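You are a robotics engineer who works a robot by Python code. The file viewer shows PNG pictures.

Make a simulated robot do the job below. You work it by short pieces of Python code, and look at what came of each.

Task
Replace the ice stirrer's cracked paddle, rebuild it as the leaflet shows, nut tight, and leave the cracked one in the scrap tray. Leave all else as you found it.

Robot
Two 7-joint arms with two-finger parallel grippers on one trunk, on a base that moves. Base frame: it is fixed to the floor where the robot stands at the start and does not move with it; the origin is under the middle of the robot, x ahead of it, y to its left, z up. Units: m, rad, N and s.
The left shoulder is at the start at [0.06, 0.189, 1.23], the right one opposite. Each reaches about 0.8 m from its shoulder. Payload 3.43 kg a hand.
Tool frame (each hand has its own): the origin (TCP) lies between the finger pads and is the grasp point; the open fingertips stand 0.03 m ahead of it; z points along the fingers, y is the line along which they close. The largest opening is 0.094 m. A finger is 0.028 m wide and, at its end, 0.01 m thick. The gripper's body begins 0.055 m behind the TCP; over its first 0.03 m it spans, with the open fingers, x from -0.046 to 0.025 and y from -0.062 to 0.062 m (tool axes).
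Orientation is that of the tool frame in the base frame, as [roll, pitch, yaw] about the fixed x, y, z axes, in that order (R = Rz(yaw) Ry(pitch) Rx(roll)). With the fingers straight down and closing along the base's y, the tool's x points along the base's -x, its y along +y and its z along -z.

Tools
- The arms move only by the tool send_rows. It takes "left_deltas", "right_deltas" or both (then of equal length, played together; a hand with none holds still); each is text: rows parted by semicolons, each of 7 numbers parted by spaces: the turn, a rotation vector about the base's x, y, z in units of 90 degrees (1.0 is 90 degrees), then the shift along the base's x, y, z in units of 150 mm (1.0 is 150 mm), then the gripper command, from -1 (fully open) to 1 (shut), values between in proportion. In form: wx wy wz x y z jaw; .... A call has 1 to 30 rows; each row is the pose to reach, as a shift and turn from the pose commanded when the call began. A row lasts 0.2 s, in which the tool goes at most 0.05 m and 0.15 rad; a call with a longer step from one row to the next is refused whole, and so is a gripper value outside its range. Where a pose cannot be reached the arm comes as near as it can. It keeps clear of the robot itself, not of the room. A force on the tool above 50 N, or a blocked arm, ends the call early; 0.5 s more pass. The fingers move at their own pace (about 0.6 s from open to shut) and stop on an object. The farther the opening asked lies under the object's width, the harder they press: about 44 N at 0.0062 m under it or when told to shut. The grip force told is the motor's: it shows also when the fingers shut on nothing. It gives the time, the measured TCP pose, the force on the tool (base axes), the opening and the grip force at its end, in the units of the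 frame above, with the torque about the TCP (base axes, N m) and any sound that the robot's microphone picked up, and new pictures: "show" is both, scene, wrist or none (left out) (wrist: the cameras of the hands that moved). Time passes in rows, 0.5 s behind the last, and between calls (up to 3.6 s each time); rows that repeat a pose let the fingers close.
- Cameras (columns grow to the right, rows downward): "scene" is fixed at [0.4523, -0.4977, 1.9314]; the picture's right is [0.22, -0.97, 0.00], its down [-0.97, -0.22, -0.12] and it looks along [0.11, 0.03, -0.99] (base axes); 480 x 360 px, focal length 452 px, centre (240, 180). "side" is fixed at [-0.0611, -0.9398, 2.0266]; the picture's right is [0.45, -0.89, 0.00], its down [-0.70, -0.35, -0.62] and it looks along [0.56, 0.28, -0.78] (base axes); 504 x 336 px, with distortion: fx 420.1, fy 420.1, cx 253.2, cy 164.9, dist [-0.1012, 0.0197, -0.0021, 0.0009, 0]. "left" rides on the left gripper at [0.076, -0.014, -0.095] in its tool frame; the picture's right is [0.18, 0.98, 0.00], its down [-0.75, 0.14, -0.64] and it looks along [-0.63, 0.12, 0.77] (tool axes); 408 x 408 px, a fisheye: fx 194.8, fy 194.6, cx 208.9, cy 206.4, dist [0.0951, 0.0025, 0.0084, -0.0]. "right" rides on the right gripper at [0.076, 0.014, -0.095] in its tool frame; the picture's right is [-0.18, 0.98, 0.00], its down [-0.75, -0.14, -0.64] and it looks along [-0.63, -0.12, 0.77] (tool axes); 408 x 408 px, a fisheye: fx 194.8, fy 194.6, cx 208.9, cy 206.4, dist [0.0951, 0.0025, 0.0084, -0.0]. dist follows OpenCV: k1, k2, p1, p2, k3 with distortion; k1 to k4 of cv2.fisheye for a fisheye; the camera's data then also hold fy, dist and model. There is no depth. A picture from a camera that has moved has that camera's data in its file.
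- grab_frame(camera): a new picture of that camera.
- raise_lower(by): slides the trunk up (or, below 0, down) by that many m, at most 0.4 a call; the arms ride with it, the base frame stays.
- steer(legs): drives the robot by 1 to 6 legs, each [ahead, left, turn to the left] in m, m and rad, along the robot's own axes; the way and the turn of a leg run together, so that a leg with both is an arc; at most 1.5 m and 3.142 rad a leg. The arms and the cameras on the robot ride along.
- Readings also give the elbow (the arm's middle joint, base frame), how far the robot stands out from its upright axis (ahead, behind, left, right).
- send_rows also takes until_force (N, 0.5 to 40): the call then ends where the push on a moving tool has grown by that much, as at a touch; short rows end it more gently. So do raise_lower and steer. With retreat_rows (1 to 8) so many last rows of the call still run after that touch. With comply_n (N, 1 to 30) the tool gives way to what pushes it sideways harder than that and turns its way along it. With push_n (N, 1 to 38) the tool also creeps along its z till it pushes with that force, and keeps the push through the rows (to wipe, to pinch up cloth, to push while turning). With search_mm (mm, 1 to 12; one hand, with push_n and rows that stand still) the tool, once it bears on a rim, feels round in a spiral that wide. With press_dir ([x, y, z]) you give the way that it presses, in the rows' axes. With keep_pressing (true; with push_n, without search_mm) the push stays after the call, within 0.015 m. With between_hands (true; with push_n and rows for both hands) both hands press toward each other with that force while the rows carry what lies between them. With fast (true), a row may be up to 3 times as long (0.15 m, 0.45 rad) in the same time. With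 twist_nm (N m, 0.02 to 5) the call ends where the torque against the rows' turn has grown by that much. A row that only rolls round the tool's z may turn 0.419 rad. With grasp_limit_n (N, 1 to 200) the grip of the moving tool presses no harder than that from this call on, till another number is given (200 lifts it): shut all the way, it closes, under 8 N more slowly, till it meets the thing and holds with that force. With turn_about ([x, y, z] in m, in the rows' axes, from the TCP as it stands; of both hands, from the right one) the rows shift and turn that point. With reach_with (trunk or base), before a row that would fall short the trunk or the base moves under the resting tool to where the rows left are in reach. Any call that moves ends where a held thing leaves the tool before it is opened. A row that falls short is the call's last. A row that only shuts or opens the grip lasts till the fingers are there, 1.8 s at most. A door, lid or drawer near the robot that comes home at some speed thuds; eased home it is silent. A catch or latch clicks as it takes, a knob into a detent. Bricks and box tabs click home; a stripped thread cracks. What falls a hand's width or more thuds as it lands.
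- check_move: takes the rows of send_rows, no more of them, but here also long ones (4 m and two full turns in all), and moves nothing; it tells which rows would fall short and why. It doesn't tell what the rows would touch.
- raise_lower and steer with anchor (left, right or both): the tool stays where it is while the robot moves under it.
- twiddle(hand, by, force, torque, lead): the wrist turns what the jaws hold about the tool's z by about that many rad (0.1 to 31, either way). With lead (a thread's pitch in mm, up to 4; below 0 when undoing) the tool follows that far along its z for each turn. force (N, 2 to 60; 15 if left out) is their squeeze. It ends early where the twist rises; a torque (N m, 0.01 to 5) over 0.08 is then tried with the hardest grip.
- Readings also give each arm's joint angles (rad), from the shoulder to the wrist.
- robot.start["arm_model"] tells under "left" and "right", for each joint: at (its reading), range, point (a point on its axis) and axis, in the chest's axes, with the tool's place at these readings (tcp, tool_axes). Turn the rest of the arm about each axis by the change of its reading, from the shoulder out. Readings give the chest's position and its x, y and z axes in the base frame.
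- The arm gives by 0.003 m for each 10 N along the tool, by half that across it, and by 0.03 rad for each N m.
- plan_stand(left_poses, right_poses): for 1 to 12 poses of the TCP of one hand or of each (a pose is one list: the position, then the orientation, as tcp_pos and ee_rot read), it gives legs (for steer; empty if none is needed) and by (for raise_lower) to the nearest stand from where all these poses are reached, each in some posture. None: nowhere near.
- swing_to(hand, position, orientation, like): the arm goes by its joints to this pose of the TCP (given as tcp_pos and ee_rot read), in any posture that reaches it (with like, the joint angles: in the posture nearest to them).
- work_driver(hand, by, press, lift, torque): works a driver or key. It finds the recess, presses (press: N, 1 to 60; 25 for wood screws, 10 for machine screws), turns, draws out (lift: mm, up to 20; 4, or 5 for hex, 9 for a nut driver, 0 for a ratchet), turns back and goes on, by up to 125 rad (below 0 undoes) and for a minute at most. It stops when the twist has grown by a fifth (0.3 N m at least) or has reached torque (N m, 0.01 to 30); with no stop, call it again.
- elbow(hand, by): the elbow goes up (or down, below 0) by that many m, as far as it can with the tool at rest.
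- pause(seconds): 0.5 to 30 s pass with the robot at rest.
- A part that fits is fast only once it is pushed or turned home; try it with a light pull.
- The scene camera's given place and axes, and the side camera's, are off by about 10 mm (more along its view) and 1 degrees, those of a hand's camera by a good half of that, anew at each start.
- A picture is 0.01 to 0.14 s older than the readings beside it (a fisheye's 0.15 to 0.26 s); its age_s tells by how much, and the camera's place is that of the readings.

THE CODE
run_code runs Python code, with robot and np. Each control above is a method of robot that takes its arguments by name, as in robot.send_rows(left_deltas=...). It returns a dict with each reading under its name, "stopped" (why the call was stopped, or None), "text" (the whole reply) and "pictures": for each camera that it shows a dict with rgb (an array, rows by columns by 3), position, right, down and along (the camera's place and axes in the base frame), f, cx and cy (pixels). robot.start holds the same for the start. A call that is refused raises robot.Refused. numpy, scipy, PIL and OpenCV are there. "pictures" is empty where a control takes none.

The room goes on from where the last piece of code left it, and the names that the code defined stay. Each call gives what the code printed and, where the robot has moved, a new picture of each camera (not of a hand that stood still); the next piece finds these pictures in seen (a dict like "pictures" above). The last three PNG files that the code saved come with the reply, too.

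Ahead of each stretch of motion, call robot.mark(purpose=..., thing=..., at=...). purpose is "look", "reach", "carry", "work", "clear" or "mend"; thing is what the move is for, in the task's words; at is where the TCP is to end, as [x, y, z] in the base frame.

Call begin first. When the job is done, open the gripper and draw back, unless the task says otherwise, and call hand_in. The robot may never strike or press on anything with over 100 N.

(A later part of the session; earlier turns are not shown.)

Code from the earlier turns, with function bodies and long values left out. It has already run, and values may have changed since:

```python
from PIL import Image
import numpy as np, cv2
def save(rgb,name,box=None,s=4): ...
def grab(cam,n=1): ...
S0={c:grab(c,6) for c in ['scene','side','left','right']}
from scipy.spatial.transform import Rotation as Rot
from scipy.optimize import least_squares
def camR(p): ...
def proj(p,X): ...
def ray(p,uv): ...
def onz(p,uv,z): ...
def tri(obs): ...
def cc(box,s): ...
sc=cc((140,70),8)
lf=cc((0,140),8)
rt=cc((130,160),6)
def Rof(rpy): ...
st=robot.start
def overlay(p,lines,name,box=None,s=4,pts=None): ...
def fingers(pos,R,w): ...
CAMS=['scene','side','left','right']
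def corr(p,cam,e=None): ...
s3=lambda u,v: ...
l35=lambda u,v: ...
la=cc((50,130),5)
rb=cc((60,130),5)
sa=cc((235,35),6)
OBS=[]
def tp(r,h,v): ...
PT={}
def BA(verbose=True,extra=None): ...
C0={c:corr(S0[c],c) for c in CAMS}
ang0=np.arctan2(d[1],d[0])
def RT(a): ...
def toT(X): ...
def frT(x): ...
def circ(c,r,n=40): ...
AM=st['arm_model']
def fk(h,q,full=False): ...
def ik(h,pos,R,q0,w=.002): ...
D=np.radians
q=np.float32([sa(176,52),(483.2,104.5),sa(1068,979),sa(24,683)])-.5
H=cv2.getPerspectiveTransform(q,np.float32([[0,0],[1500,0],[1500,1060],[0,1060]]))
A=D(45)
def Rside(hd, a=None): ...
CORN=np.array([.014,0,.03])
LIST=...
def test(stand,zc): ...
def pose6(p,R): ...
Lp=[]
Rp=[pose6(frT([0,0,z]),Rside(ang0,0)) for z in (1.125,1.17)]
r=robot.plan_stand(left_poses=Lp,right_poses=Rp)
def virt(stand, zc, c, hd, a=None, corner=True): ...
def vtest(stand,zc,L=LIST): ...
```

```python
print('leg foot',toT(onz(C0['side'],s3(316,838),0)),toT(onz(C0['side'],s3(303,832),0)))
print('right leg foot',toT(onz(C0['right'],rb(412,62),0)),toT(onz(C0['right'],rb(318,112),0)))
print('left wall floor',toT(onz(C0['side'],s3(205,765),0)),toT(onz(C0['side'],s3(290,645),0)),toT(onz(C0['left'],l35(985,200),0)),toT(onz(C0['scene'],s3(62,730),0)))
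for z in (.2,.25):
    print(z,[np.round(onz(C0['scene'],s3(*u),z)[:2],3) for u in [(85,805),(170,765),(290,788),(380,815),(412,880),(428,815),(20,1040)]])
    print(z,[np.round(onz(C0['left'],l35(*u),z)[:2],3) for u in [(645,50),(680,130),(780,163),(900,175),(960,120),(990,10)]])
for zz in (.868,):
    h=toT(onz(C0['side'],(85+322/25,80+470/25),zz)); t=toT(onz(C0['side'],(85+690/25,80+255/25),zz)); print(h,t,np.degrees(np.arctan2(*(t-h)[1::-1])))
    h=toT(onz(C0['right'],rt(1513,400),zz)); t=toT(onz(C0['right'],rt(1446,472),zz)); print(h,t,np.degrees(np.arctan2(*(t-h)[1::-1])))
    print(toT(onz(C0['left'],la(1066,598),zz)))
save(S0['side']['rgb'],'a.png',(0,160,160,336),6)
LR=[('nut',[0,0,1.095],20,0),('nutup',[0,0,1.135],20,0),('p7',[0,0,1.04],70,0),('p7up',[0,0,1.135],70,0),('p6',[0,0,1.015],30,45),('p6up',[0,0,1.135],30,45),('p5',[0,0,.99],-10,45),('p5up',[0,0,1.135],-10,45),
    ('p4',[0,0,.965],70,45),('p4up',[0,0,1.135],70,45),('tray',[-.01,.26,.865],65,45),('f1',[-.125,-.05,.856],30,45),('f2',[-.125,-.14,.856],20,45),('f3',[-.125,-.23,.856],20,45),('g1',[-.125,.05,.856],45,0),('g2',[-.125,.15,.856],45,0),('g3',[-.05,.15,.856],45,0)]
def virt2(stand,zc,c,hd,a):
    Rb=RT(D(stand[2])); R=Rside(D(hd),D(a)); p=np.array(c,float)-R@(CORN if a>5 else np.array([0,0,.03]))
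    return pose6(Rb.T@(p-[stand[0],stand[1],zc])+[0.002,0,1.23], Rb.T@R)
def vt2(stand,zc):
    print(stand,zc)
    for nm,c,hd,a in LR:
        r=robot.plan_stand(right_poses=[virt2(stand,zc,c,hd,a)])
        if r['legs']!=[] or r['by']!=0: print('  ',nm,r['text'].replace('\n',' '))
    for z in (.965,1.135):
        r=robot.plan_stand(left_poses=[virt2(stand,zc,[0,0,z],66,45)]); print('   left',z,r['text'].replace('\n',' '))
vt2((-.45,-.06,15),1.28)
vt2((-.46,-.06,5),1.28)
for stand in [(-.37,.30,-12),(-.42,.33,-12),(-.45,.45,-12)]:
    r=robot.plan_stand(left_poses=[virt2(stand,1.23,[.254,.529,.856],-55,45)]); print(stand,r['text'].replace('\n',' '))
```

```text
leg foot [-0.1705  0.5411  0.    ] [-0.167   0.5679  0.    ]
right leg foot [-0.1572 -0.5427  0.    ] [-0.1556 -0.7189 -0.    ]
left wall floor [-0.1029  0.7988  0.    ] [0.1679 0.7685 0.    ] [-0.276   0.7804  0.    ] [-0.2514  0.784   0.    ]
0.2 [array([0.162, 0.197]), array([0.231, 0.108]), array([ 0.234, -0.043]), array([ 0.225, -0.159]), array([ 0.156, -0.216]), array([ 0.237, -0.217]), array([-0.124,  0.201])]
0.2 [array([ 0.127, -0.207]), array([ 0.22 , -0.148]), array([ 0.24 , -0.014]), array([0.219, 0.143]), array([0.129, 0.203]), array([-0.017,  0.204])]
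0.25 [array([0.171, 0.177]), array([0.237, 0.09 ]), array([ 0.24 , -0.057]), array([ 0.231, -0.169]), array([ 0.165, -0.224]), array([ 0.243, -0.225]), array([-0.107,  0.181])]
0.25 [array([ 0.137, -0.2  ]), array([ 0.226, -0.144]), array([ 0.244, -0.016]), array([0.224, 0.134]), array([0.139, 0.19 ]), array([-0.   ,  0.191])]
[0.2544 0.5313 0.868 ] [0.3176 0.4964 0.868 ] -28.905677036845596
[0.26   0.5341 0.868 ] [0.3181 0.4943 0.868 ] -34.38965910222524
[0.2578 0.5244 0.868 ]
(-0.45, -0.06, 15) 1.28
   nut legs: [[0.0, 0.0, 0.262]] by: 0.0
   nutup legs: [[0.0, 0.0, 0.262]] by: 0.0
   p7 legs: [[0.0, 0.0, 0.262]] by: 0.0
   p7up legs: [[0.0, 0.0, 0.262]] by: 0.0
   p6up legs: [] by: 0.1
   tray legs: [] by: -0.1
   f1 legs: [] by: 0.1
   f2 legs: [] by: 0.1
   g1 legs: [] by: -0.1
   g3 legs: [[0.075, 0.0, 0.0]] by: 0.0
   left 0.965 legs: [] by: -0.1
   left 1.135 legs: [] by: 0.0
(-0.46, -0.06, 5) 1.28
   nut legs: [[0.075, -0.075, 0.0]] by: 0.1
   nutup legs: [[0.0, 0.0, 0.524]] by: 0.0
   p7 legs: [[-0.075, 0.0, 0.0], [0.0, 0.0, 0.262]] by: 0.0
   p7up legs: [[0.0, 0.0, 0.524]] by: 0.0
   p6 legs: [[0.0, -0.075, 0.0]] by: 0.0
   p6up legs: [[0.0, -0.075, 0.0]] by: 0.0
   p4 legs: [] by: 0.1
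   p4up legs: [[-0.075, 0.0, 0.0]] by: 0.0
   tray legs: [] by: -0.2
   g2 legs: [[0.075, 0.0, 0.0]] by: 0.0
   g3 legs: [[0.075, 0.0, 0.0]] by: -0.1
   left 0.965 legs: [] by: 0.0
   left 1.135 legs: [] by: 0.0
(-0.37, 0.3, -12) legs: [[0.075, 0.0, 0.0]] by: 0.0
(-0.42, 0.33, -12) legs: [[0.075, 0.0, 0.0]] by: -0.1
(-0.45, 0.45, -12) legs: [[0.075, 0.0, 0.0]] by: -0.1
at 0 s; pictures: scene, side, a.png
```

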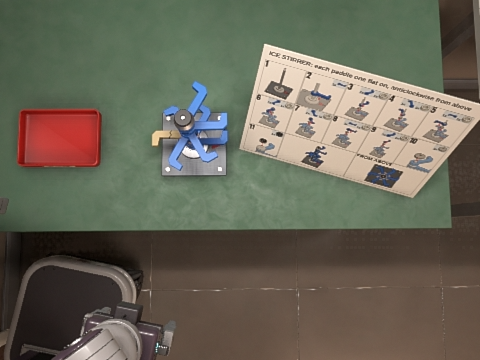

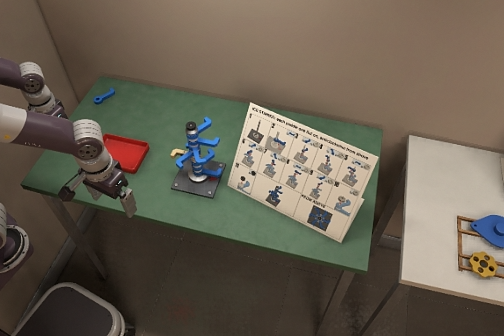

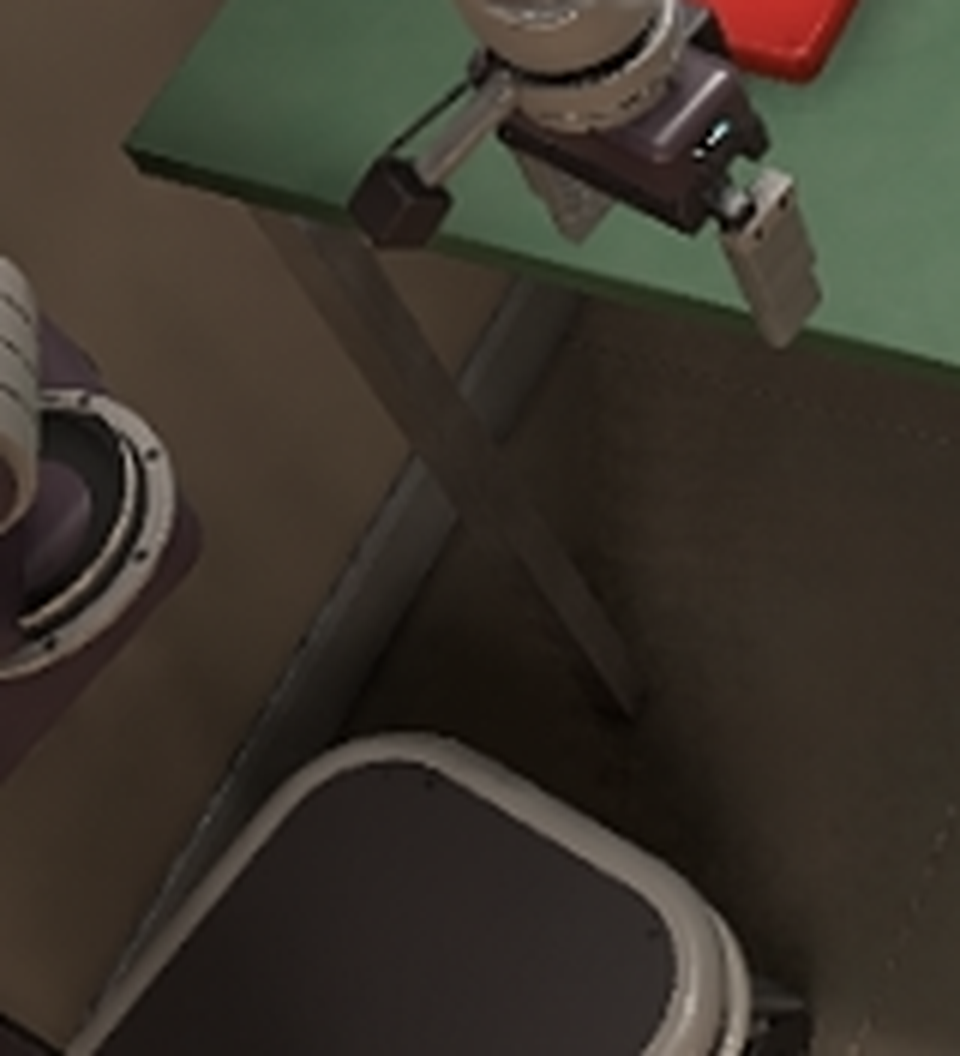

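```python
def rowstr(p0,R0,poses):
    out=[]
    for p,R,j in poses:
        w=Rot.from_matrix(R@R0.T).as_rotvec()/(np.pi/2); d=(np.array(p)-p0)/.15
        out.append(' '.join('%.5f'%v for v in list(w)+list(d))+' %.4f'%j)
    return '; '.join(out)
def P6(v): return np.array(v[:3]),Rof(v[3:])
pL0=np.array(st['left_tcp_pos']); RL0=Rof(st['left_ee_rot'])
def cm(plist):
    r=robot.check_move(left_deltas=rowstr(pL0,RL0,[(*P6(v),-1) for v in plist])); return r
for stand,zc in [((-.37,.30,-12),1.23),((-.42,.30,-12),1.23),((-.42,.30,-12),1.15),((-.34,.28,-12),1.23)]:
    r=cm([virt2(stand,zc,[.254,.529,z],-55,45) for z in (.95,.856)]); print(stand,zc,r['text'].replace('\n',' | '))
print(r.keys())
def mirror(v):
    p,R=P6(v); M=np.diag([1,-1,1]); return pose6(M@p,M@R@M)
for stand,zc in [((-.45,-.06,15),1.28),((-.46,-.04,10),1.25)]:
    print(stand,zc)
    for nm,c,hd,a in LR:
        print('  ',nm,cm([mirror(virt2(stand,zc,c,hd,a))])['text'].replace('\n',' | '))
```

```text
(-0.37, 0.3, -12) 1.23 every row is in reach
(-0.42, 0.3, -12) 1.23 every row is in reach
(-0.42, 0.3, -12) 1.15 every row is in reach
(-0.34, 0.28, -12) 1.23 every row is in reach
dict_keys(['stopped', 'text', 'every row is in reach', 'pictures'])
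(-0.45, -0.06, 15) 1.28
   nut every row is in reach
   nutup every row is in reach
   p7 every row is in reach
   p7up every row is in reach
   p6 left hand would fall short: row 1 (row 1: joint 2, 3, 5 at its end (1 is at the shoulder); short by 0.007 m and 0.035 rad; another posture of the arm reaches the last pose; with reach_with the robot looks for a place from which the rows are in reach)
   p6up every row is in reach
   p5 every row is in reach
   p5up every row is in reach
   p4 every row is in reach
   p4up every row is in reach
   tray every row is in reach
   f1 left hand would fall short: row 1 (row 1: joint 3, 7 at its end (1 is at the shoulder); short by 0.099 m and 0.244 rad; the last pose is in reach with the trunk moved by 0.05 m; with reach_with the robot looks for a place from which the rows are in reach)
   f2 left hand would fall short: row 1 (row 1: joint 2, 3, 7 at its end (1 is at the shoulder); short by 0.13 m and 0.262 rad; the last pose is in reach with the trunk moved by 0.05 m; with reach_with the robot looks for a place from which the rows are in reach)
   f3 left hand would fall short: row 1 (row 1: joint 2, 7 at its end (1 is at the shoulder); short by 0.187 m and 0.332 rad; another posture of the arm reaches the last pose; with reach_with the robot looks for a place from which the rows are in reach)
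   g1 every row is in reach
   g2 every row is in reach
   g3 every row is in reach
(-0.46, -0.04, 10) 1.25
   nut every row is in reach
   nutup every row is in reach
   p7 every row is in reach
   p7up every row is in reach
   p6 left hand would fall short: row 1 (row 1: joint 2, 5 at its end (1 is at the shoulder); short by 0.013 m and 0.07 rad; another posture of the arm reaches the last pose; with reach_with the robot looks for a place from which the rows are in reach)
   p6up left hand would fall short: row 1 (row 1: joint 2 at its end (1 is at the shoulder); short by 0.011 m and 0.087 rad; another posture of the arm reaches the last pose; with reach_with the robot looks for a place from which the rows are in reach)
   p5 every row is in reach
   p5up every row is in reach
   p4 every row is in reach
   p4up every row is in reach
   tray every row is in reach
   f1 left hand would fall short: row 1 (row 1: joint 3, 7 at its end (1 is at the shoulder); short by 0.086 m and 0.244 rad; the last pose is in reach with the trunk moved by 0.05 m; with reach_with the robot looks for a place from which the rows are in reach)
   f2 left hand would fall short: row 1 (row 1: joint 2, 3, 7 at its end (1 is at the shoulder); short by 0.112 m and 0.262 rad; the last pose is in reach with the trunk moved by 0.05 m; with reach_with the robot looks for a place from which the rows are in reach)
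   f3 left hand would fall short: row 1 (row 1: joint 2, 5, 7 at its end (1 is at the shoulder); short by 0.18 m and 0.349 rad; another posture of the arm reaches the last pose; with reach_with the robot looks for a place from which the rows are in reach)
   g1 every row is in reach
   g2 every row is in reach
   g3 every row is in reach
at 0 s; pictures: scene, side
```

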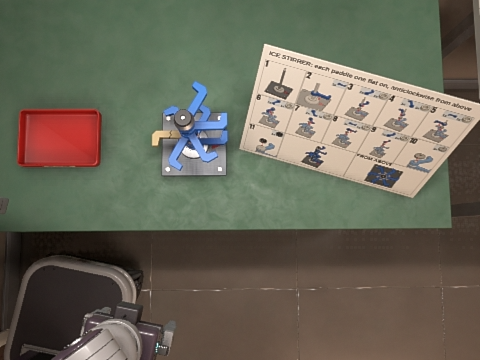

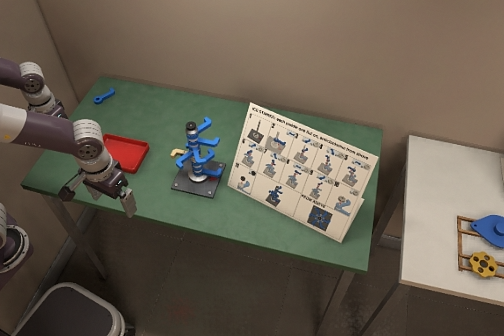

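```python
def gp(c,hd,a,back=0.):
    # tool pose in T frame: c = part's axis at fingertip level; back = radial offset of the grip
    R=Rside(D(hd),D(a)); c=np.array(c,float)-back*np.array([np.cos(D(hd)),np.sin(D(hd)),0])
    if a>30: p=c-R@CORN
    else: p=c-R@np.array([0,0,.03])+[0,0,.014*np.sin(D(a))]
    return p,R
def v3(stand,zc,p,R):
    Rb=RT(D(stand[2])); return pose6(Rb.T@(p-[stand[0],stand[1],zc])+[0.002,0,1.23], Rb.T@R)
def trip(z,hd,a,back,pl,hd2=None):
    hd2=hd if hd2 is None else hd2
    return [gp([0,0,1.14],hd,a,back),gp([0,0,z],hd,a,back),gp([0,0,1.135],hd,a,back),gp([pl[0],pl[1],1.12],hd2,a,back),gp([pl[0],pl[1],.856],hd2,a,back),gp([pl[0],pl[1],1.12],hd2,a,back)]
TR={'nut':trip(1.095,20,0,0,(-.13,-.27)),'W':trip(1.08,20,0,0,(-.12,-.2)),'p8':trip(1.066,-10,0,0,(-.13,.15)),'p7':trip(1.04,75,0,0,(-.12,-.11)),
    'p6':trip(1.014,30,15,.045,(-.105,-.04)),'p5':trip(.988,-30,15,.045,(-.105,.04)),'p4':trip(.962,68,45,0,(-.01,.25),75)}
import re
for stand,zc in [((-.45,-.04,10),1.28),((-.44,-.02,10),1.30),((-.45,0,0),1.32)]:
    print(stand,zc)
    for k,t in TR.items():
        try: print('  ',k,cm([mirror(v3(stand,zc,*x)) for x in t])['text'][:260].replace('\n',' | '))
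        except robot.Refused as e: print(k,e)
    for z in (.965,1.135):
        p,R=P6(v3(stand,zc,*gp([0,0,z],65,45))); print('   left',ik('left',p-[0.002,0,1.23],R,np.array([-.8,.8,.3,1.6,1.5,-1,-.6])))
```

```text
(-0.45, -0.04, 10) 1.28
   nut every row is in reach
   W every row is in reach
   p8 every row is in reach
   p7 every row is in reach
   p6 left hand would fall short: row 5, 6 (row 5: joint 3, 5, 7 at its end (1 is at the shoulder); short by 0.023 m and 0.017 rad; another posture of the arm reaches the last pose; with reach_with the robot looks for a place from which the rows are in reach)
   p5 every row is in reach
   p4 every row is in reach
   left (array([-0.8692,  1.1043,  0.2053,  1.319 ,  2.2072, -1.0159, -0.5937]), np.float64(3.138400034645448e-05))
   left (array([-0.8693,  0.733 ,  0.1331,  1.4785,  2.3174, -1.1982, -0.8381]), np.float64(2.8944120004544953e-05))
(-0.44, -0.02, 10) 1.3
   nut every row is in reach
   W every row is in reach
   p8 every row is in reach
   p7 every row is in reach
   p6 left hand would fall short: row 5, 6 (row 5: the arm would meet the robot's body; short by 0.232 m and 0.0 rad; another posture of the arm reaches the last pose; with reach_with the robot looks for a place from which the rows are in reach)
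   p5 every row is in reach
   p4 every row is in reach
   left (array([-0.9153,  1.1777,  0.1925,  1.2558,  2.2402, -1.0355, -0.58  ]), np.float64(3.552434478183862e-05))
   left (array([-0.9153,  0.7845,  0.1399,  1.4474,  2.3337, -1.2031, -0.7929]), np.float64(2.912386710305598e-05))
(-0.45, 0, 0) 1.32
   nut every row is in reach
   W every row is in reach
   p8 every row is in reach
   p7 every row is in reach
   p6 left hand would fall short: row 5, 6 (row 5: joint 2, 3 at its end (1 is at the shoulder); short by 0.13 m and 0.0 rad; another posture of the arm reaches the last pose; with reach_with the robot looks for a place from which the rows are in reach)
   p5 every row is in reach
   p4 every row is in reach
   left (array([-0.7956,  1.2109,  0.208 ,  1.2524,  2.2575, -1.0275, -0.5198]), np.float64(3.475826147037115e-05))
   left (array([-0.7957,  0.7934,  0.1664,  1.4782,  2.3451, -1.1838, -0.714 ]), np.float64(2.677706853054796e-05))
at 0 s; pictures: scene, side
```

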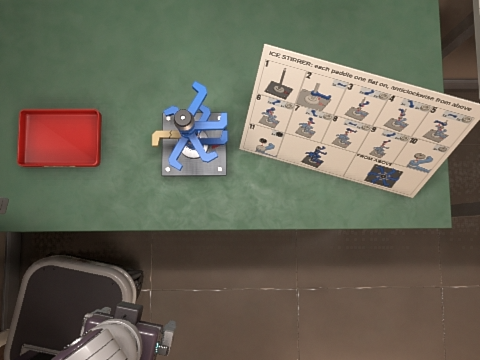

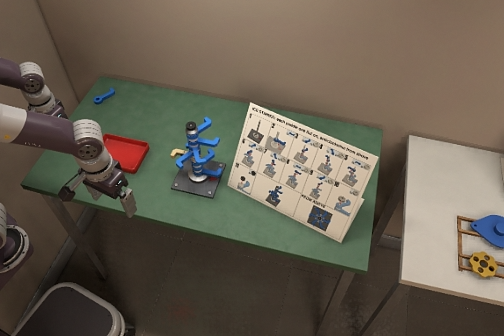

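```python
goal=frT([-.39,.28,0]); print(goal)
robot.mark(purpose='reach',thing='new paddle',at=[float(v) for v in (0.41+.19,-.05-.187,1.133)])
r=robot.steer(legs=[[0.05,-0.17,0],[0.14,-0.017,0]])
print(r['text'])
```

```text
[ 0.1918 -0.1862  0.    ]
clock: 2.9
left_tcp_pos: [0.6027, -0.234, 1.1315]
left_ee_rot: [3.141, -0.005, -3.138]
left_force: [0.0, -0.2, 0.0]
left_moment: [-0.01, 0.03, 0.0]
left_gripper_width: 0.0942
left_finger_force: 0.1
left_joint angles: [-0.595, 0.513, 0.059, 1.688, 0.0, 0.885, 0.595]
left_elbow: [0.4063, -0.1051, 1.4847]
right_tcp_pos: [0.4703, -0.5733, 1.1998]
right_ee_rot: [3.139, -0.007, -3.136]
right_force: [-0.3, 0.3, -0.2]
right_moment: [-0.04, 0.0, -0.02]
right_gripper_width: 0.094
right_finger_force: 0.0
right_joint angles: [0.742, -0.03, 0.201, 2.037, 0.0, 0.935, -0.742]
right_elbow: [0.2905, -0.4146, 1.5401]
trunk travel left (down, up): [-0.802, 0.188]
robot x, y, heading: [0.1902, -0.189, 0.004]
stands out: [0.468, 0.257, 0.279, 0.451]
chest position: [0.192, -0.1872, 1.2291]
chest axes: [[1.0, 0.0041, -0.0026], [-0.0041, 1.0, 0.0012], [0.0026, -0.0012, 1.0]]
at 3 s; pictures: scene, right, left, side
```

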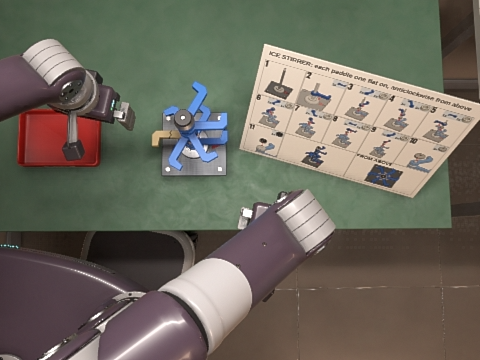

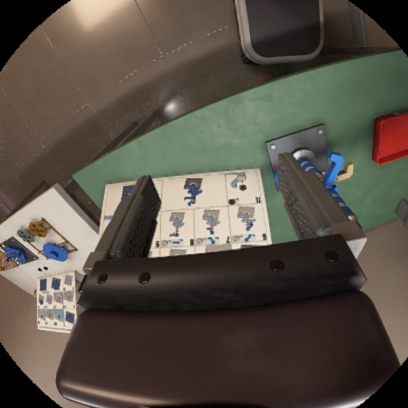

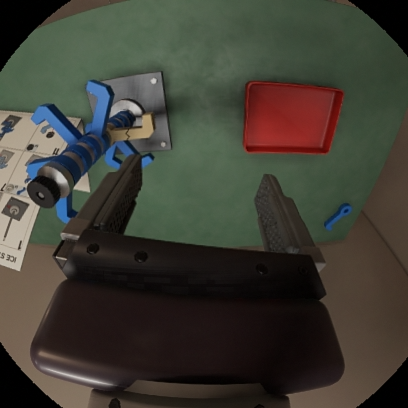

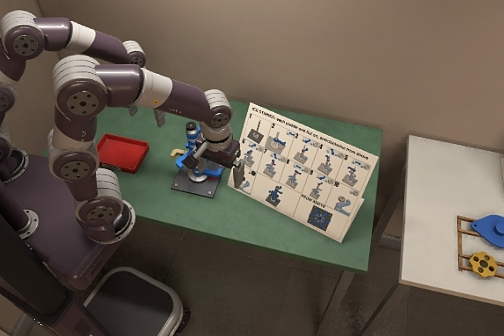

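```python
def G(cam,n=5):
    p=grab(cam,n); p['cam']=cam; del p['frames']; return p
S1={c:G(c) for c in CAMS}; r1=r
for c in ('left','right'): print(c,S1[c]['position'],S1[c]['right'],S1[c]['along'], seen[c]['position'], r[c+'_tcp_pos'])
save(S1['left']['rgb'],'a.png',(15,60,185,230),7)
save(S1['left']['rgb'],'b.png',(235,70,385,240),7)
save(S1['right']['rgb'],'c.png',(160,110,370,250),7)
```

```text
left [ 0.5253 -0.2473  1.2272] [-0.1876  0.9823  0.0039] [ 0.6259  0.1226 -0.7702] [ 0.5253 -0.2473  1.2272] [0.6027, -0.234, 1.1315]
right [ 0.3932 -0.5608  1.2953] [0.1807 0.9835 0.0009] [ 0.6271 -0.1145 -0.7705] [ 0.3932 -0.5608  1.2953] [0.4703, -0.5733, 1.1998]
at 3 s; pictures: a.png, b.png, c.png
```

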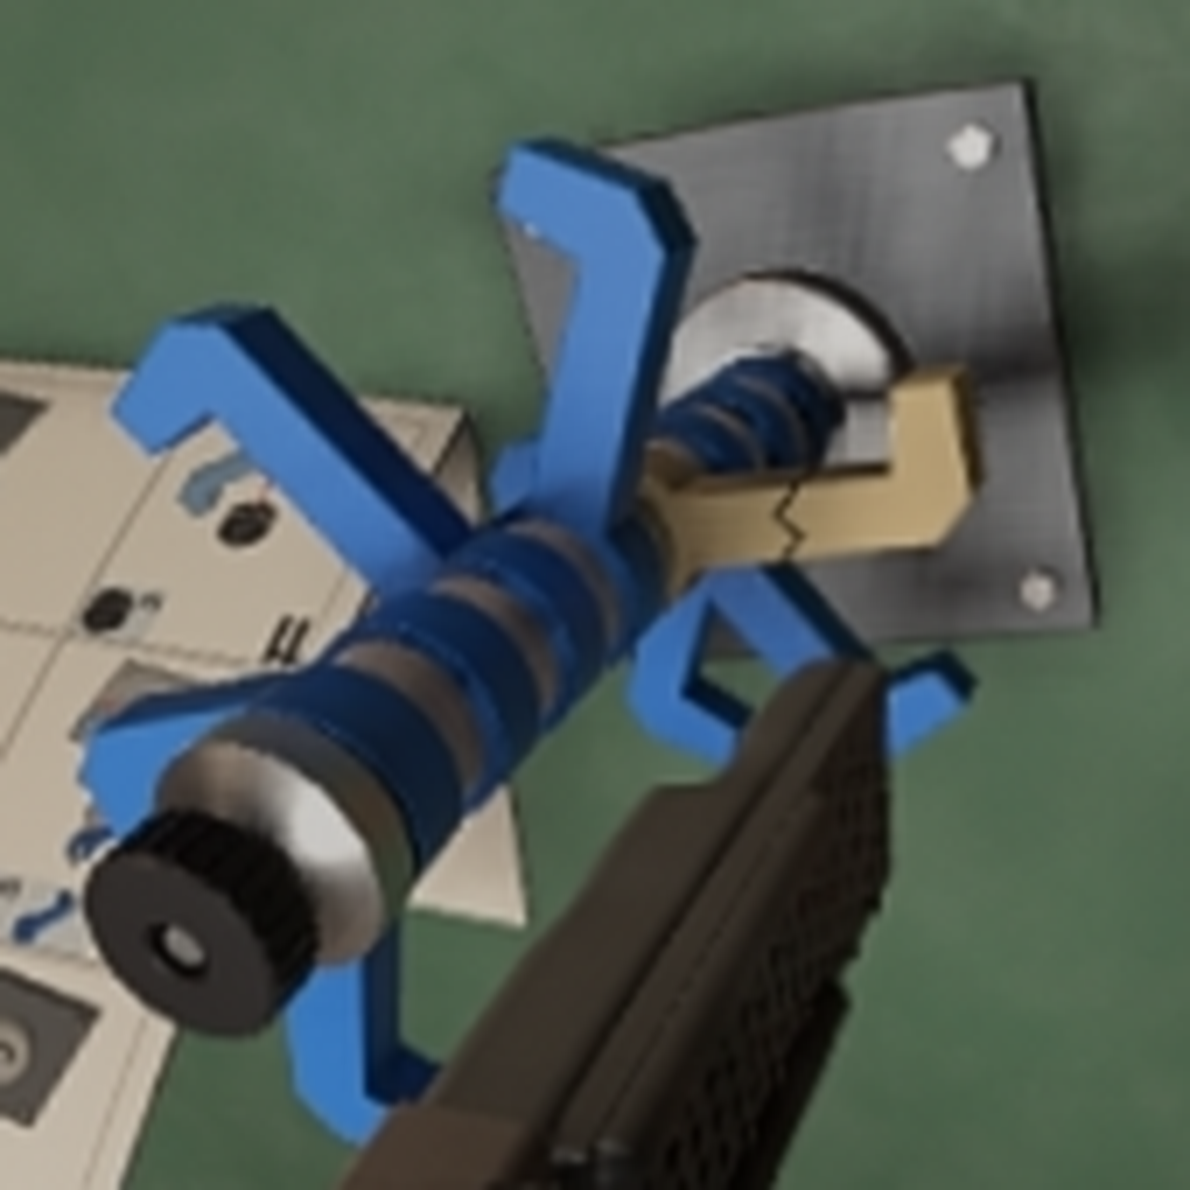

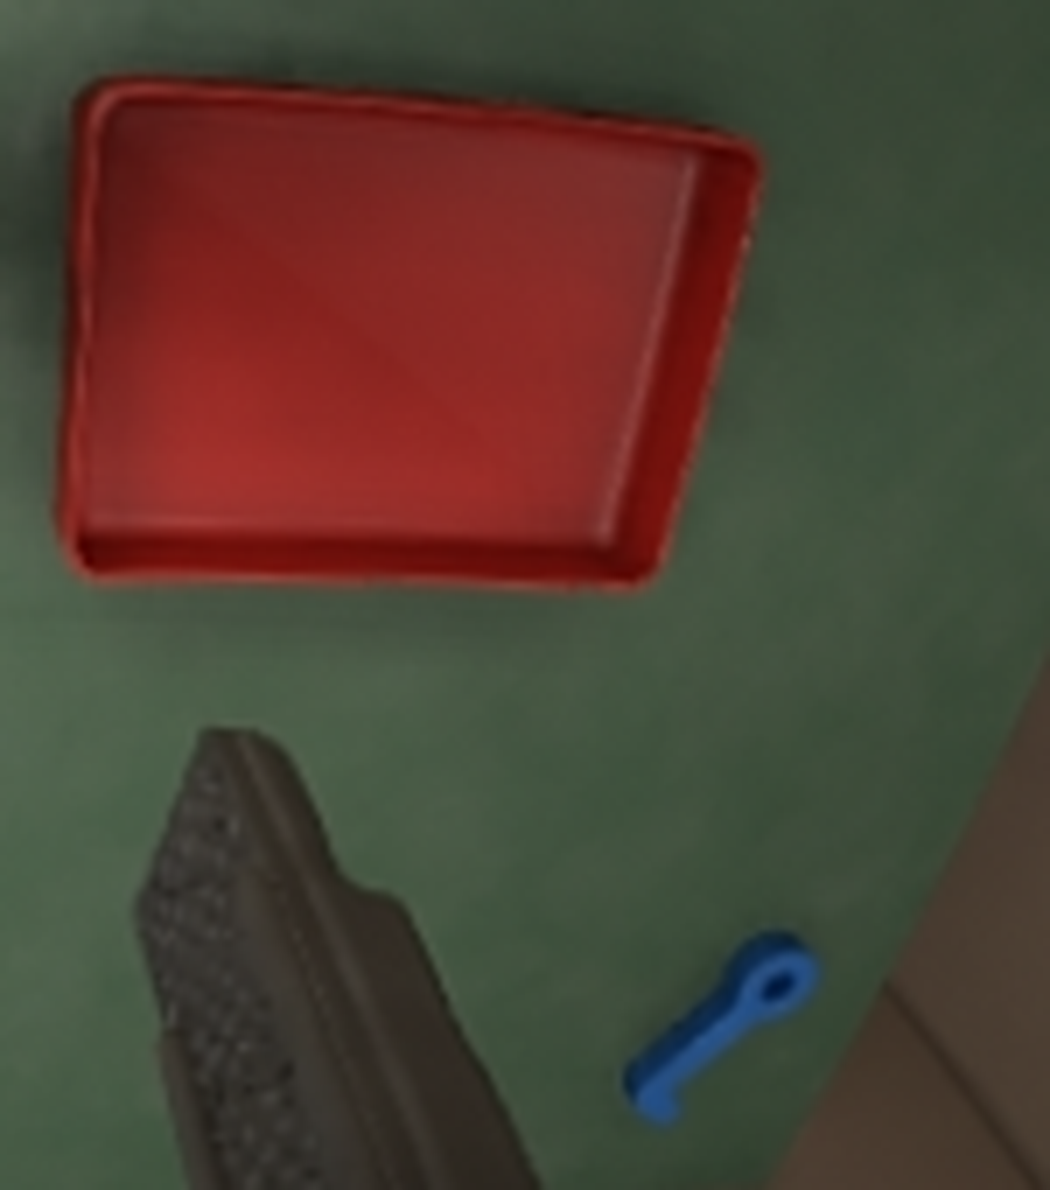

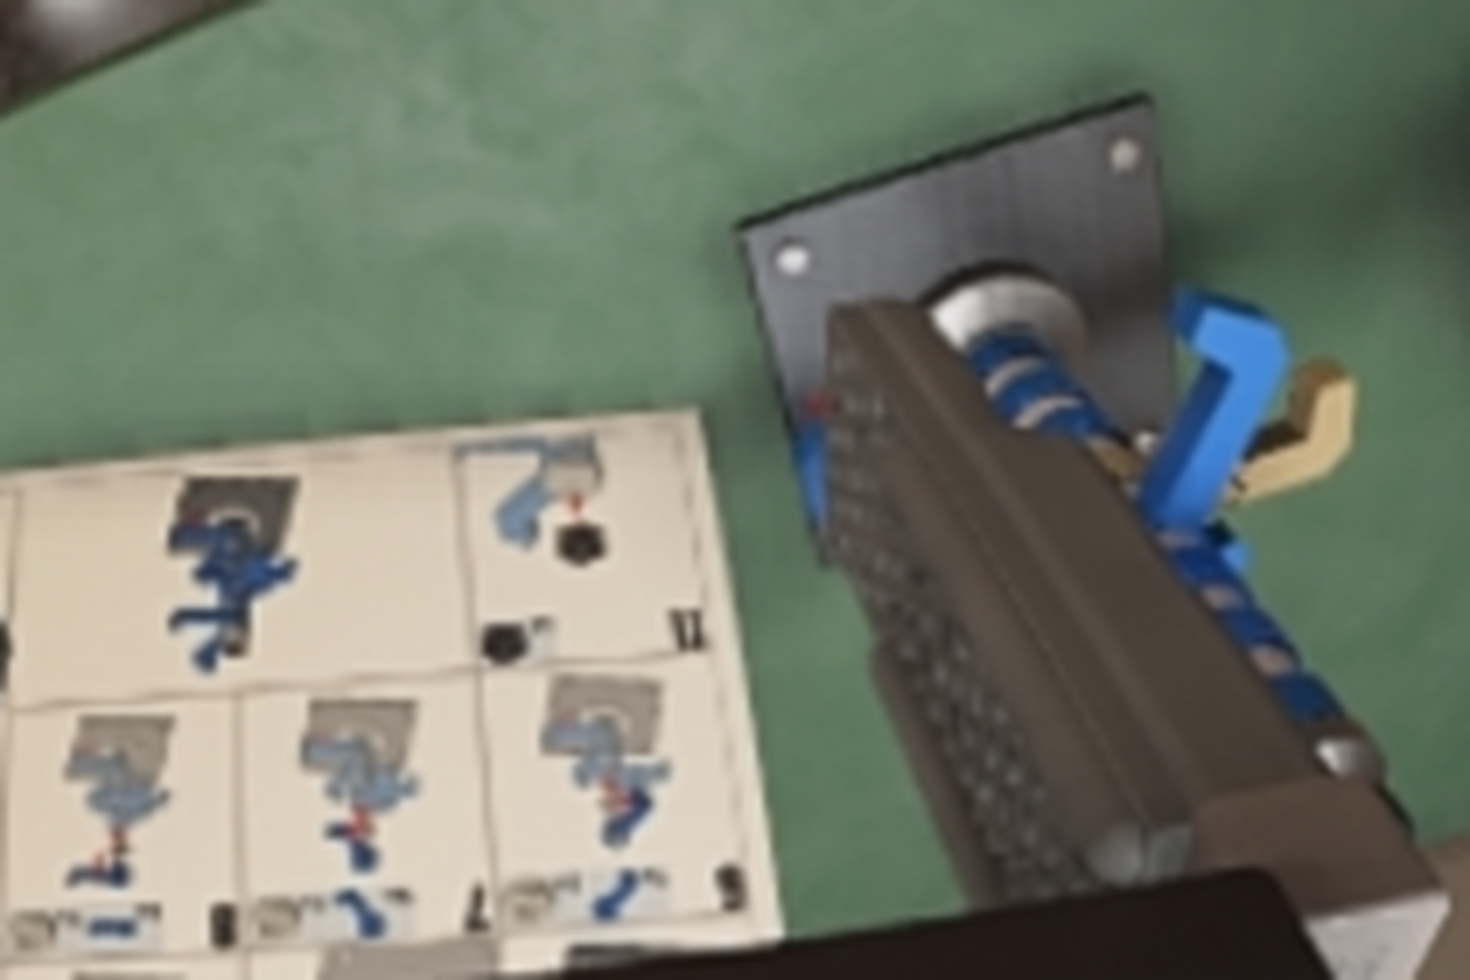

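```python
a_=cc((15,60),7); b_=cc((235,70),7); c_=cc((160,110),7)
for k,uv in [('boltNL',a_(970,146)),('boltFL',a_(1037,591)),('cornNL',a_(1024,83)),('top',a_(181,946)),('leaf11nut',a_(247,523)),('leafBL',a_(465,406)),('spare',b_(778,986)),
             ('p4tip',a_(960,378)),('p4in',a_(890,472)),('p5in',a_(579,260)),('p6in',a_(210,410)),('p5tip',a_(516,148)),('p6tip',a_(112,407))]:
    OBS.append((k,S1['left'],uv,.5))
for k,uv in [('boltNL',c_(1124,154)),('boltNR',c_(792,259)),('cornNL',c_(1150,99)),('cornNR',c_(738,231)),('leaf11nut',c_(581,544)),('leafBL',c_(699,406)),('p5in',c_(1234,371)),('p5tip',c_(1208,307)),('p4tip',c_(1352,380))]:
    OBS.append((k,S1['right'],uv,.5))
for k,c,uv in [('p4tip','scene',sc(95,606)),('p4in','scene',sc(155,540)),('p5in','scene',sc(290,717)),('p6in','scene',sc(540,682)),('p5tip','scene',sc(322,803)),('p6tip','scene',sc(624,689)),('p4in','left',lf(474,578)),('p5in','left',lf(226,484))]:
    OBS.append((k,S0[c],uv,.6))
BA()
ctr=np.mean([PT[n] for n in ['boltNL','boltNR','boltFL','boltFR']],0)
d=(PT['boltFL']-PT['boltNL'])+(PT['boltFR']-PT['boltNR']); ang0=np.arctan2(d[1],d[0]); print(ctr,np.degrees(ang0))
for n in PT: print(n,toT(PT[n]))
M=dict(z8=1.080,pitch=.026,th=.014,rh=.018,w=.008,L=.08,hk=.026,rs=.015)
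def paddle(c,ang,M=M):
    w,L,hk=M['w'],M['L'],M['hk']; x0=np.sqrt(M['rh']**2-w*w)
    o=np.array([[x0,-w,0],[L-.008,-w,0],[L,0,0],[L,hk,0],[L-.013,hk,0],[L-2*w,w,0],[x0,w,0]])@RT(ang).T+c
    return [o,circ(c,M['rh'])]
def stack(ks=range(1,9)):
    L=[]
    for k in ks:
        z=M['z8']-(8-k)*M['pitch']; a=ang0+D(-90+60*(k-1))
        L+=paddle(np.array([ctr[0],ctr[1],z]),a); L+=[(x,'cyan') for x in paddle(np.array([ctr[0],ctr[1],z-M['th']]),a)]
    return L
cz=lambda z,r: circ([ctr[0],ctr[1],z],r)
L=stack(range(4,9))+[(cz(1.115,.015),'red'),(cz(1.103,.015),'red'),(cz(1.09,.019),'red')]
overlay(corr(S1['left'],'left'),L,'a.png',(15,60,185,230),7)
overlay(corr(S0['scene'],'scene'),stack()[::1],'b.png',(140,70,250,190),8)
```

```text
tabNL side [-0.0108  0.907 ]
p4tip right [ 0.145  -0.8557]
p6in scene [ 0.0141 -1.4303]
p4in left [1.5963 0.3748]
boltFL [ 0.6806 -0.3052  0.8659] [0.0013 0.0011 0.0018]
boltFR [ 0.7065 -0.4235  0.8659] [0.0015 0.0013 0.0018]
boltNL [ 0.5623 -0.331   0.866 ] [0.001  0.001  0.0017]
boltNR [ 0.5879 -0.4493  0.8658] [0.0011 0.0011 0.0017]
cornFR [ 0.7248 -0.435   0.8591] [0.0018 0.0017 0.0018]
cornNL [ 0.5462 -0.32    0.8592] [0.0011 0.001  0.0017]
cornNR [ 0.5784 -0.4665  0.859 ] [0.0012 0.0011 0.0017]
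leaf11nut [ 0.668  -0.5338  0.901 ] [0.0014 0.0012 0.0022]
leafBL [ 0.6456 -0.4829  0.857 ] [0.0014 0.0011 0.0021]
leafBR [ 0.6167 -0.9091  0.857 ] [0.0023 0.0025 0.0021]
leafTL [ 0.7984 -0.493   1.1206] [0.0019 0.0015 0.0023]
p4in [ 0.6123 -0.3168  0.9762] [0.0013 0.001  0.0026]
p4tip [ 0.5938 -0.3046  0.9722] [0.001  0.0009 0.0019]
p5in [ 0.5713 -0.3656  0.9998] [0.0009 0.0009 0.0014]
p5tip [ 0.5527 -0.3767  0.9994] [0.001  0.0009 0.0016]
p6in [ 0.5928 -0.4269  1.025 ] [0.0011 0.0014 0.002 ]
p6tip [ 0.5927 -0.4482  1.0259] [0.001  0.0015 0.0019]
spare [0.761  0.185  0.8782] [0.003  0.0033 0.0034]
tabNL [0.3089 0.17   0.8503] [0.0017 0.0033 0.0041]
tabNR [ 0.5668 -1.0129  0.8503] [0.0026 0.003  0.004 ]
top [ 0.6344 -0.3769  1.1127] [0.001  0.0009 0.0013]
{'scene': array([ 0.0043, -0.0012,  0.0185,  0.0079, -0.0242, -0.0167]), 'side': array([ 0.0016, -0.001 , -0.0026,  0.0037, -0.0007,  0.0081]), 'left': array([ 0.005 ,  0.0021, -0.0039,  0.0015,  0.0055, -0.0057]), 'right': array([-0.0048, -0.0015,  0.0024, -0.0008,  0.0066,  0.0007])} 24.421898093475583
[ 0.6343 -0.3773  0.8659] 12.313964198190607
boltFL [0.0606 0.0606 0.8659]
boltFR [ 0.0607 -0.0606  0.8659]
boltNL [-0.0605  0.0605  0.866 ]
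boltNR [-0.0608 -0.0605  0.8658]
cornFR [ 0.0761 -0.0757  0.8591]
cornNL [-0.0739  0.0747  0.8592]
cornNR [-0.0737 -0.0752  0.859 ]
leaf11nut [-0.0005 -0.1601  0.901 ]
leafBL [-0.0115 -0.1056  0.857 ]
leafBR [-0.1306 -0.5158  0.857 ]
leafTL [ 0.1356 -0.148   1.1206]
spare [0.2437 0.5223 0.8782]
tabNL [-0.2012  0.6041  0.8503]
tabNR [-0.2015 -0.6066  0.8503]
top [0.0001 0.0003 1.1127]
p4in [-0.0087  0.0638  0.9762]
p4tip [-0.0242  0.0796  0.9722]
p5in [-0.0591  0.0249  0.9998]
p5tip [-0.0797  0.0179  0.9994]
p6in [-0.0511 -0.0396  1.025 ]
p6tip [-0.0558 -0.0604  1.0259]
at 3 s; pictures: a.png, b.png
```

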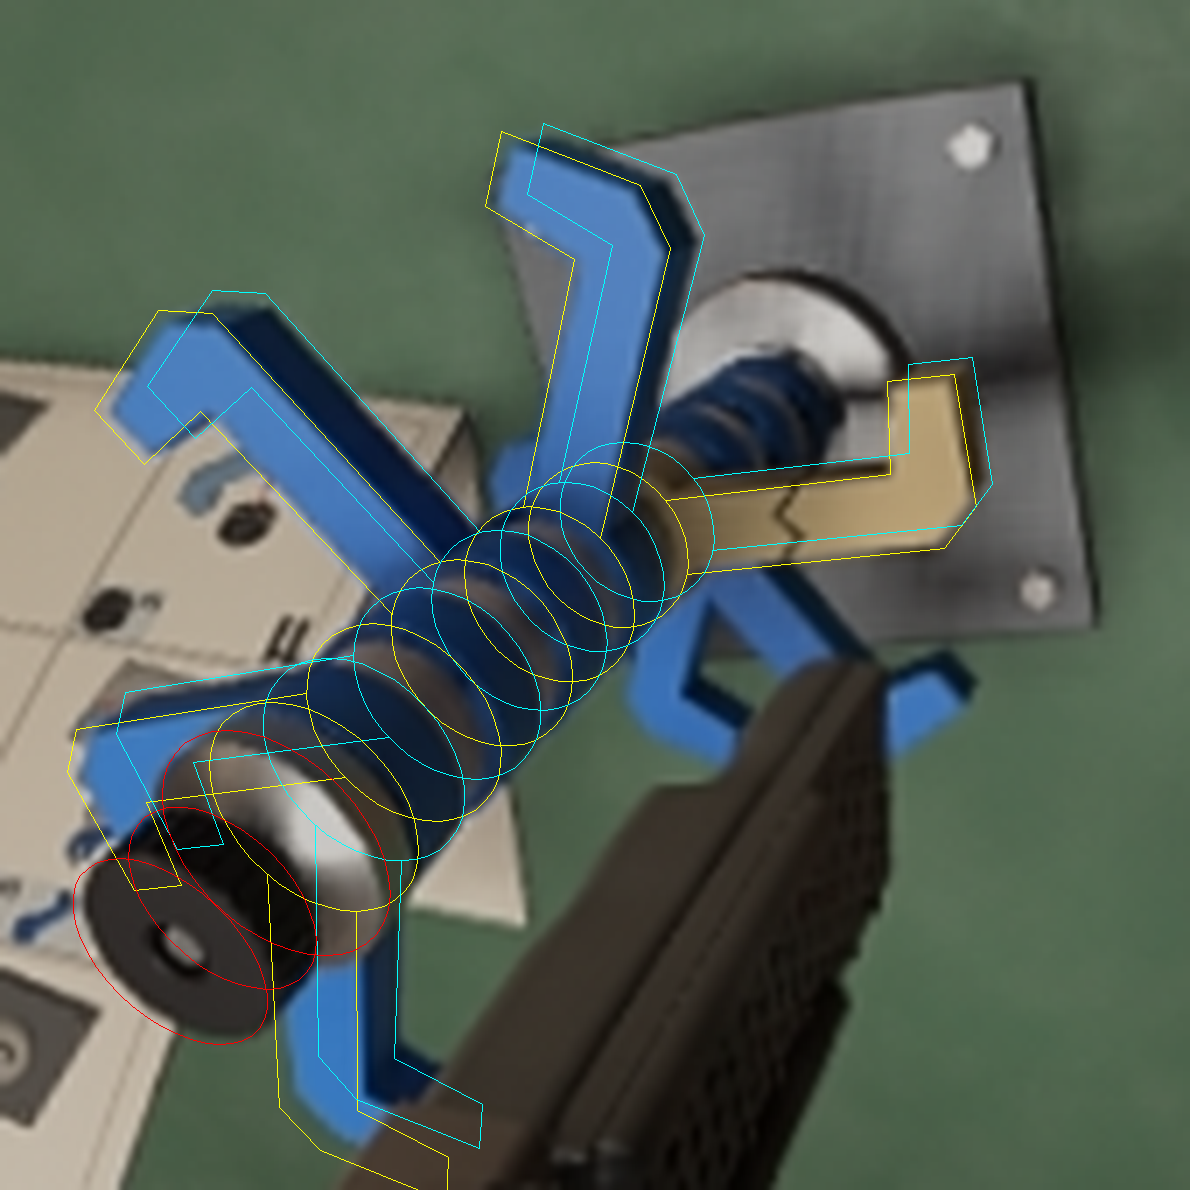

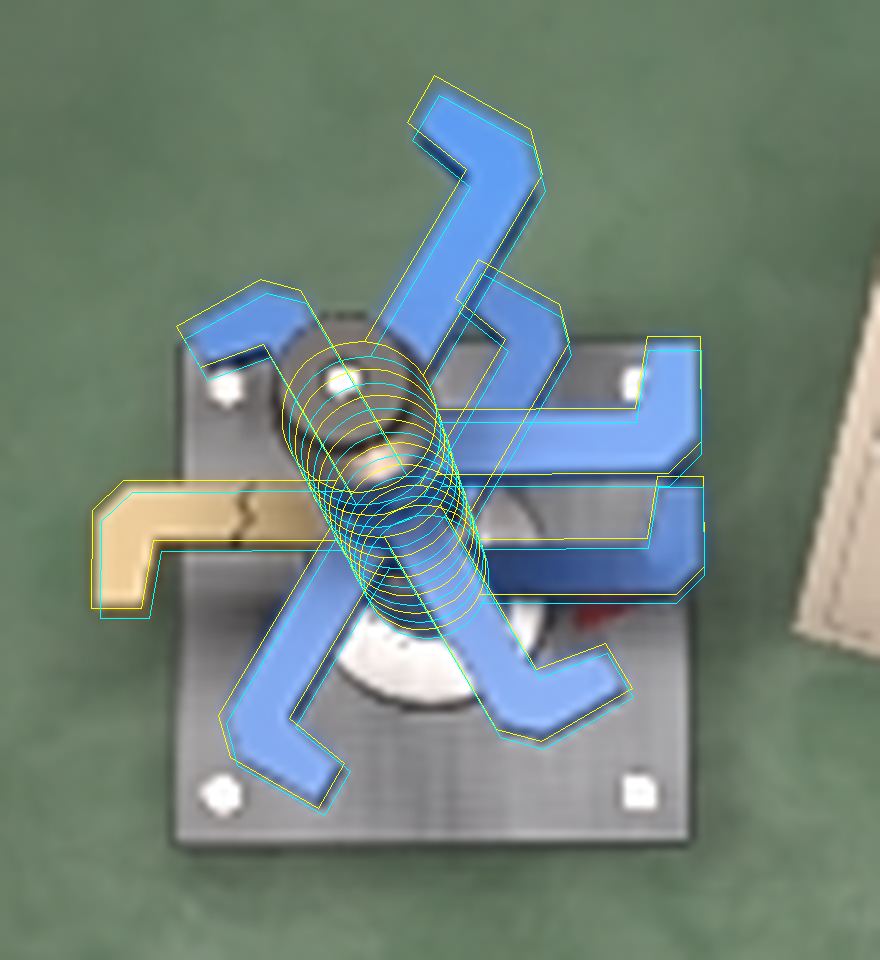

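```python
ZT=.851
M.update(z8=1.077,pitch=.0257,th=.0135,L=.079,hk=.025,w=.0075)
for p,uh,ut in [(S1['left'],b_(778,986),b_(648,1092)),(S0['side'],(85+322/25,80+470/25),(85+690/25,80+255/25)),(S0['right'],rt(1513,400),rt(1446,472))]:
    q=corr(p,p['cam']); h=toT(onz(q,uh,ZT+.0135)); t=toT(onz(q,ut,ZT+.0135)); print(h,t,np.degrees(np.arctan2(*(t-h)[1::-1])))
sp=frT([.258,.532,ZT+.0135]); spa=ang0+D(-30)
overlay(corr(S1['left'],'left'),paddle(sp,spa),'a.png',(315,195,360,235),20)
hd=spa-D(24); R=Rside(hd); hv=np.array([np.cos(hd),np.sin(hd),0])
pre=np.array([sp[0],sp[1],ZT+.045])-.025*hv-R@CORN
ch=np.array(r1['chest position']); Rc=np.array(r1['chest axes']).T
q,e=ik('left',Rc.T@(pre-ch),Rc.T@R,np.array([.6,1.4,.1,1.2,-1.4,-.8,.5])); print(q,e)
q0=np.array(r1['left_joint angles'])
for t in np.linspace(0,1,9):
    p,Rq,Pj,Ax=fk('left',q0+(q-q0)*t,True); print(toT(Rc@p+ch),'wrist',toT(Rc@Pj[5]+ch),'elbow',toT(Rc@Pj[3]+ch),'cam',toT(Rc@(p+Rq@[.09,-.014,-.1])+ch))
qpre=q
```

```text
[0.2561 0.5366 0.8645] [0.3141 0.4967 0.8645] -34.542607921995305
[0.2576 0.5342 0.8645] [0.321  0.4988 0.8645] -29.146211151291656
[0.2655 0.5382 0.8645] [0.3237 0.4978 0.8645] -34.769725503857586
[ 0.6778  1.3192  0.0014  1.2112 -1.9888 -0.8704  0.8301] 3.792365458481342e-05
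[-0.0015  0.1485  1.1316] wrist [-0.0007  0.1479  1.3366] elbow [-0.1603  0.3143  1.4822] cam [-0.0921  0.1534  1.232 ]
[0.109  0.1881 1.1102] wrist [0.0589 0.187  1.309 ] elbow [-0.121   0.323   1.4623] cam [-0.0037  0.1922  1.1849]
[0.2021 0.2381 1.0956] wrist [0.1111 0.2387 1.2793] elbow [-0.0833  0.3418  1.4403] cam [0.0764 0.2466 1.1449]
[0.2731 0.2933 1.0817] wrist [0.1532 0.3011 1.2478] elbow [-0.0498  0.3704  1.4162] cam [0.1421 0.3119 1.1097]
[0.3191 0.35   1.0634] wrist [0.1827 0.3721 1.2148] elbow [-0.023   0.4072  1.3903] cam [0.1887 0.3835 1.0763]
[0.3387 0.4064 1.0374] wrist [0.198  0.4486 1.1804] elbow [-0.0046  0.4506  1.3629] cam [0.2135 0.4574 1.0425]
[0.331  0.4611 1.0039] wrist [0.1979 0.5275 1.145 ] elbow [0.0038 0.4983 1.3343] cam [0.2147 0.5302 1.007 ]
[0.2964 0.5133 0.9655] wrist [0.1822 0.6053 1.1088] elbow [0.0014 0.5477 1.3046] cam [0.192  0.5992 0.9702]
[0.2367 0.5614 0.9271] wrist [0.1514 0.6786 1.0721] elbow [-0.0119  0.596   1.2742] cam [0.1464 0.6618 0.9342]
at 3 s; pictures: a.png
```

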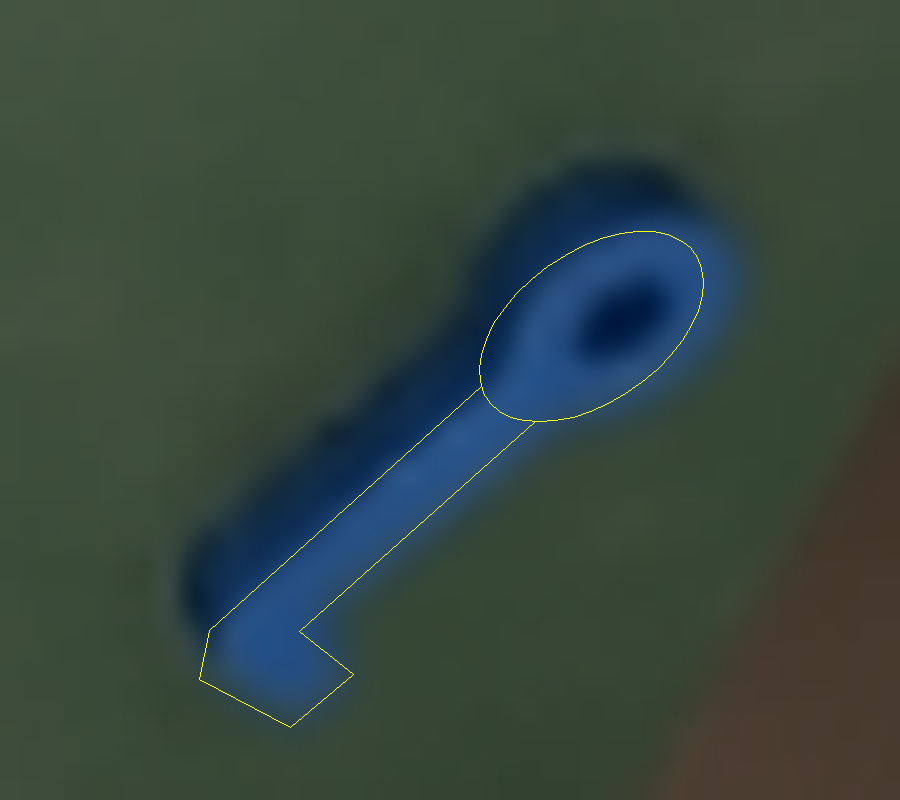

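```python
wl=toT(onz(corr(S0['side'],'side'),s3(1165,742),0)); print('back wall foot',wl)
sp=frT([.258,.535,ZT+.0135]); spa=ang0+D(-31)
hd=spa-D(23); R=Rside(hd); hv=np.array([np.cos(hd),np.sin(hd),0])
pre=np.array([sp[0],sp[1],ZT+.04])-.02*hv-R@CORN
q,e=ik('left',Rc.T@(pre-ch),Rc.T@R,qpre)
mx=0
for t in np.linspace(0,1,21):
    p,Rq=fk('left',q0+(q-q0)*t)
    for y in(-.057,.057):
        for x in(-.014,.014): mx=max(mx,toT(Rc@(p+Rq@[x,y,.03])+ch)[0])
print('furthest fingertip',mx)
if wl[0]-mx>.03:
    robot.mark(purpose='reach',thing='new paddle',at=[float(v) for v in pre])
    r=robot.swing_to(hand='left',position=[float(v) for v in pre],orientation=pose6(pre,R)[3:],like=[float(v) for v in q])
    print(r['text']); print(pose6(pre,R))
    CMD={'left':[pre.copy(),R.copy(),-1.]}
    S2=G('left'); r2=r
    overlay(corr(S2,'left'),paddle(sp,spa)+paddle(sp-[0,0,.0135],spa),'a.png',(120,60,300,220),7)
```

```text
back wall foot [ 0.397  -0.8502  0.    ]
furthest fingertip 0.39842249896665166
at 3 s; pictures: none, as the robot has not moved
```

```python
def simswing(h,q0,q,ch,Rc,n=9):
    for t in np.linspace(0,1,n):
        p,Rq,Pj,Ax=fk(h,q0+(q-q0)*t,True); tips=np.array([toT(Rc@(p+Rq@[x,y,.03])+ch) for y in(-.057,.057) for x in(-.014,.014)])
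        print(toT(Rc@p+ch),'maxu %.3f minz %.3f'%(tips[:,0].max(),tips[:,2].min()),'wrist',toT(Rc@Pj[5]+ch),'cam',toT(Rc@(p+Rq@[.09,0,-.1])+ch))
Rm=Rside(ang0+D(-35)); pm=frT([.13,.42,1.0])
qm,e=ik('left',Rc.T@(pm-ch),Rc.T@Rm,np.array([.3,.9,.1,1.6,-1.4,-.6,.5])); print(qm,e)
simswing('left',q0,qm,ch,Rc)
```

```text
[ 0.3713  0.6298  0.3927  2.0145 -0.8522 -0.7149  0.1106] 5.284999997757917e-05
[-0.0015  0.1485  1.1316] maxu 0.024 minz 1.101 wrist [-0.0007  0.1479  1.3366] cam [-0.0891  0.1671  1.232 ]
[0.0532 0.1875 1.1036] maxu 0.083 minz 1.071 wrist [0.0287 0.1899 1.3071] cam [-0.0458  0.2091  1.1921]
[0.0968 0.2299 1.0792] maxu 0.132 minz 1.045 wrist [0.0502 0.2357 1.2788] cam [-0.0104  0.2564  1.1561]
[0.1286 0.2727 1.0578] maxu 0.168 minz 1.022 wrist [0.0634 0.2838 1.2519] cam [0.0161 0.3059 1.1238]
[0.1486 0.3131 1.039 ] maxu 0.193 minz 1.002 wrist [0.0682 0.3325 1.2266] cam [0.0333 0.3548 1.0946]
[0.1572 0.3491 1.0228] maxu 0.206 minz 0.986 wrist [0.0648 0.3802 1.2031] cam [0.0414 0.4003 1.0683]
[0.1559 0.3791 1.0101] maxu 0.208 minz 0.974 wrist [0.0536 0.4254 1.1816] cam [0.0411 0.4402 1.0446]
[0.1461 0.4027 1.002 ] maxu 0.202 minz 0.968 wrist [0.0354 0.4668 1.1622] cam [0.0334 0.4728 1.024 ]
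[0.13 0.42 1.  ] maxu 0.188 minz 0.969 wrist [0.0114 0.5032 1.145 ] cam [0.02   0.4971 1.0071]
at 3 s; pictures: none, as the robot has not moved
```

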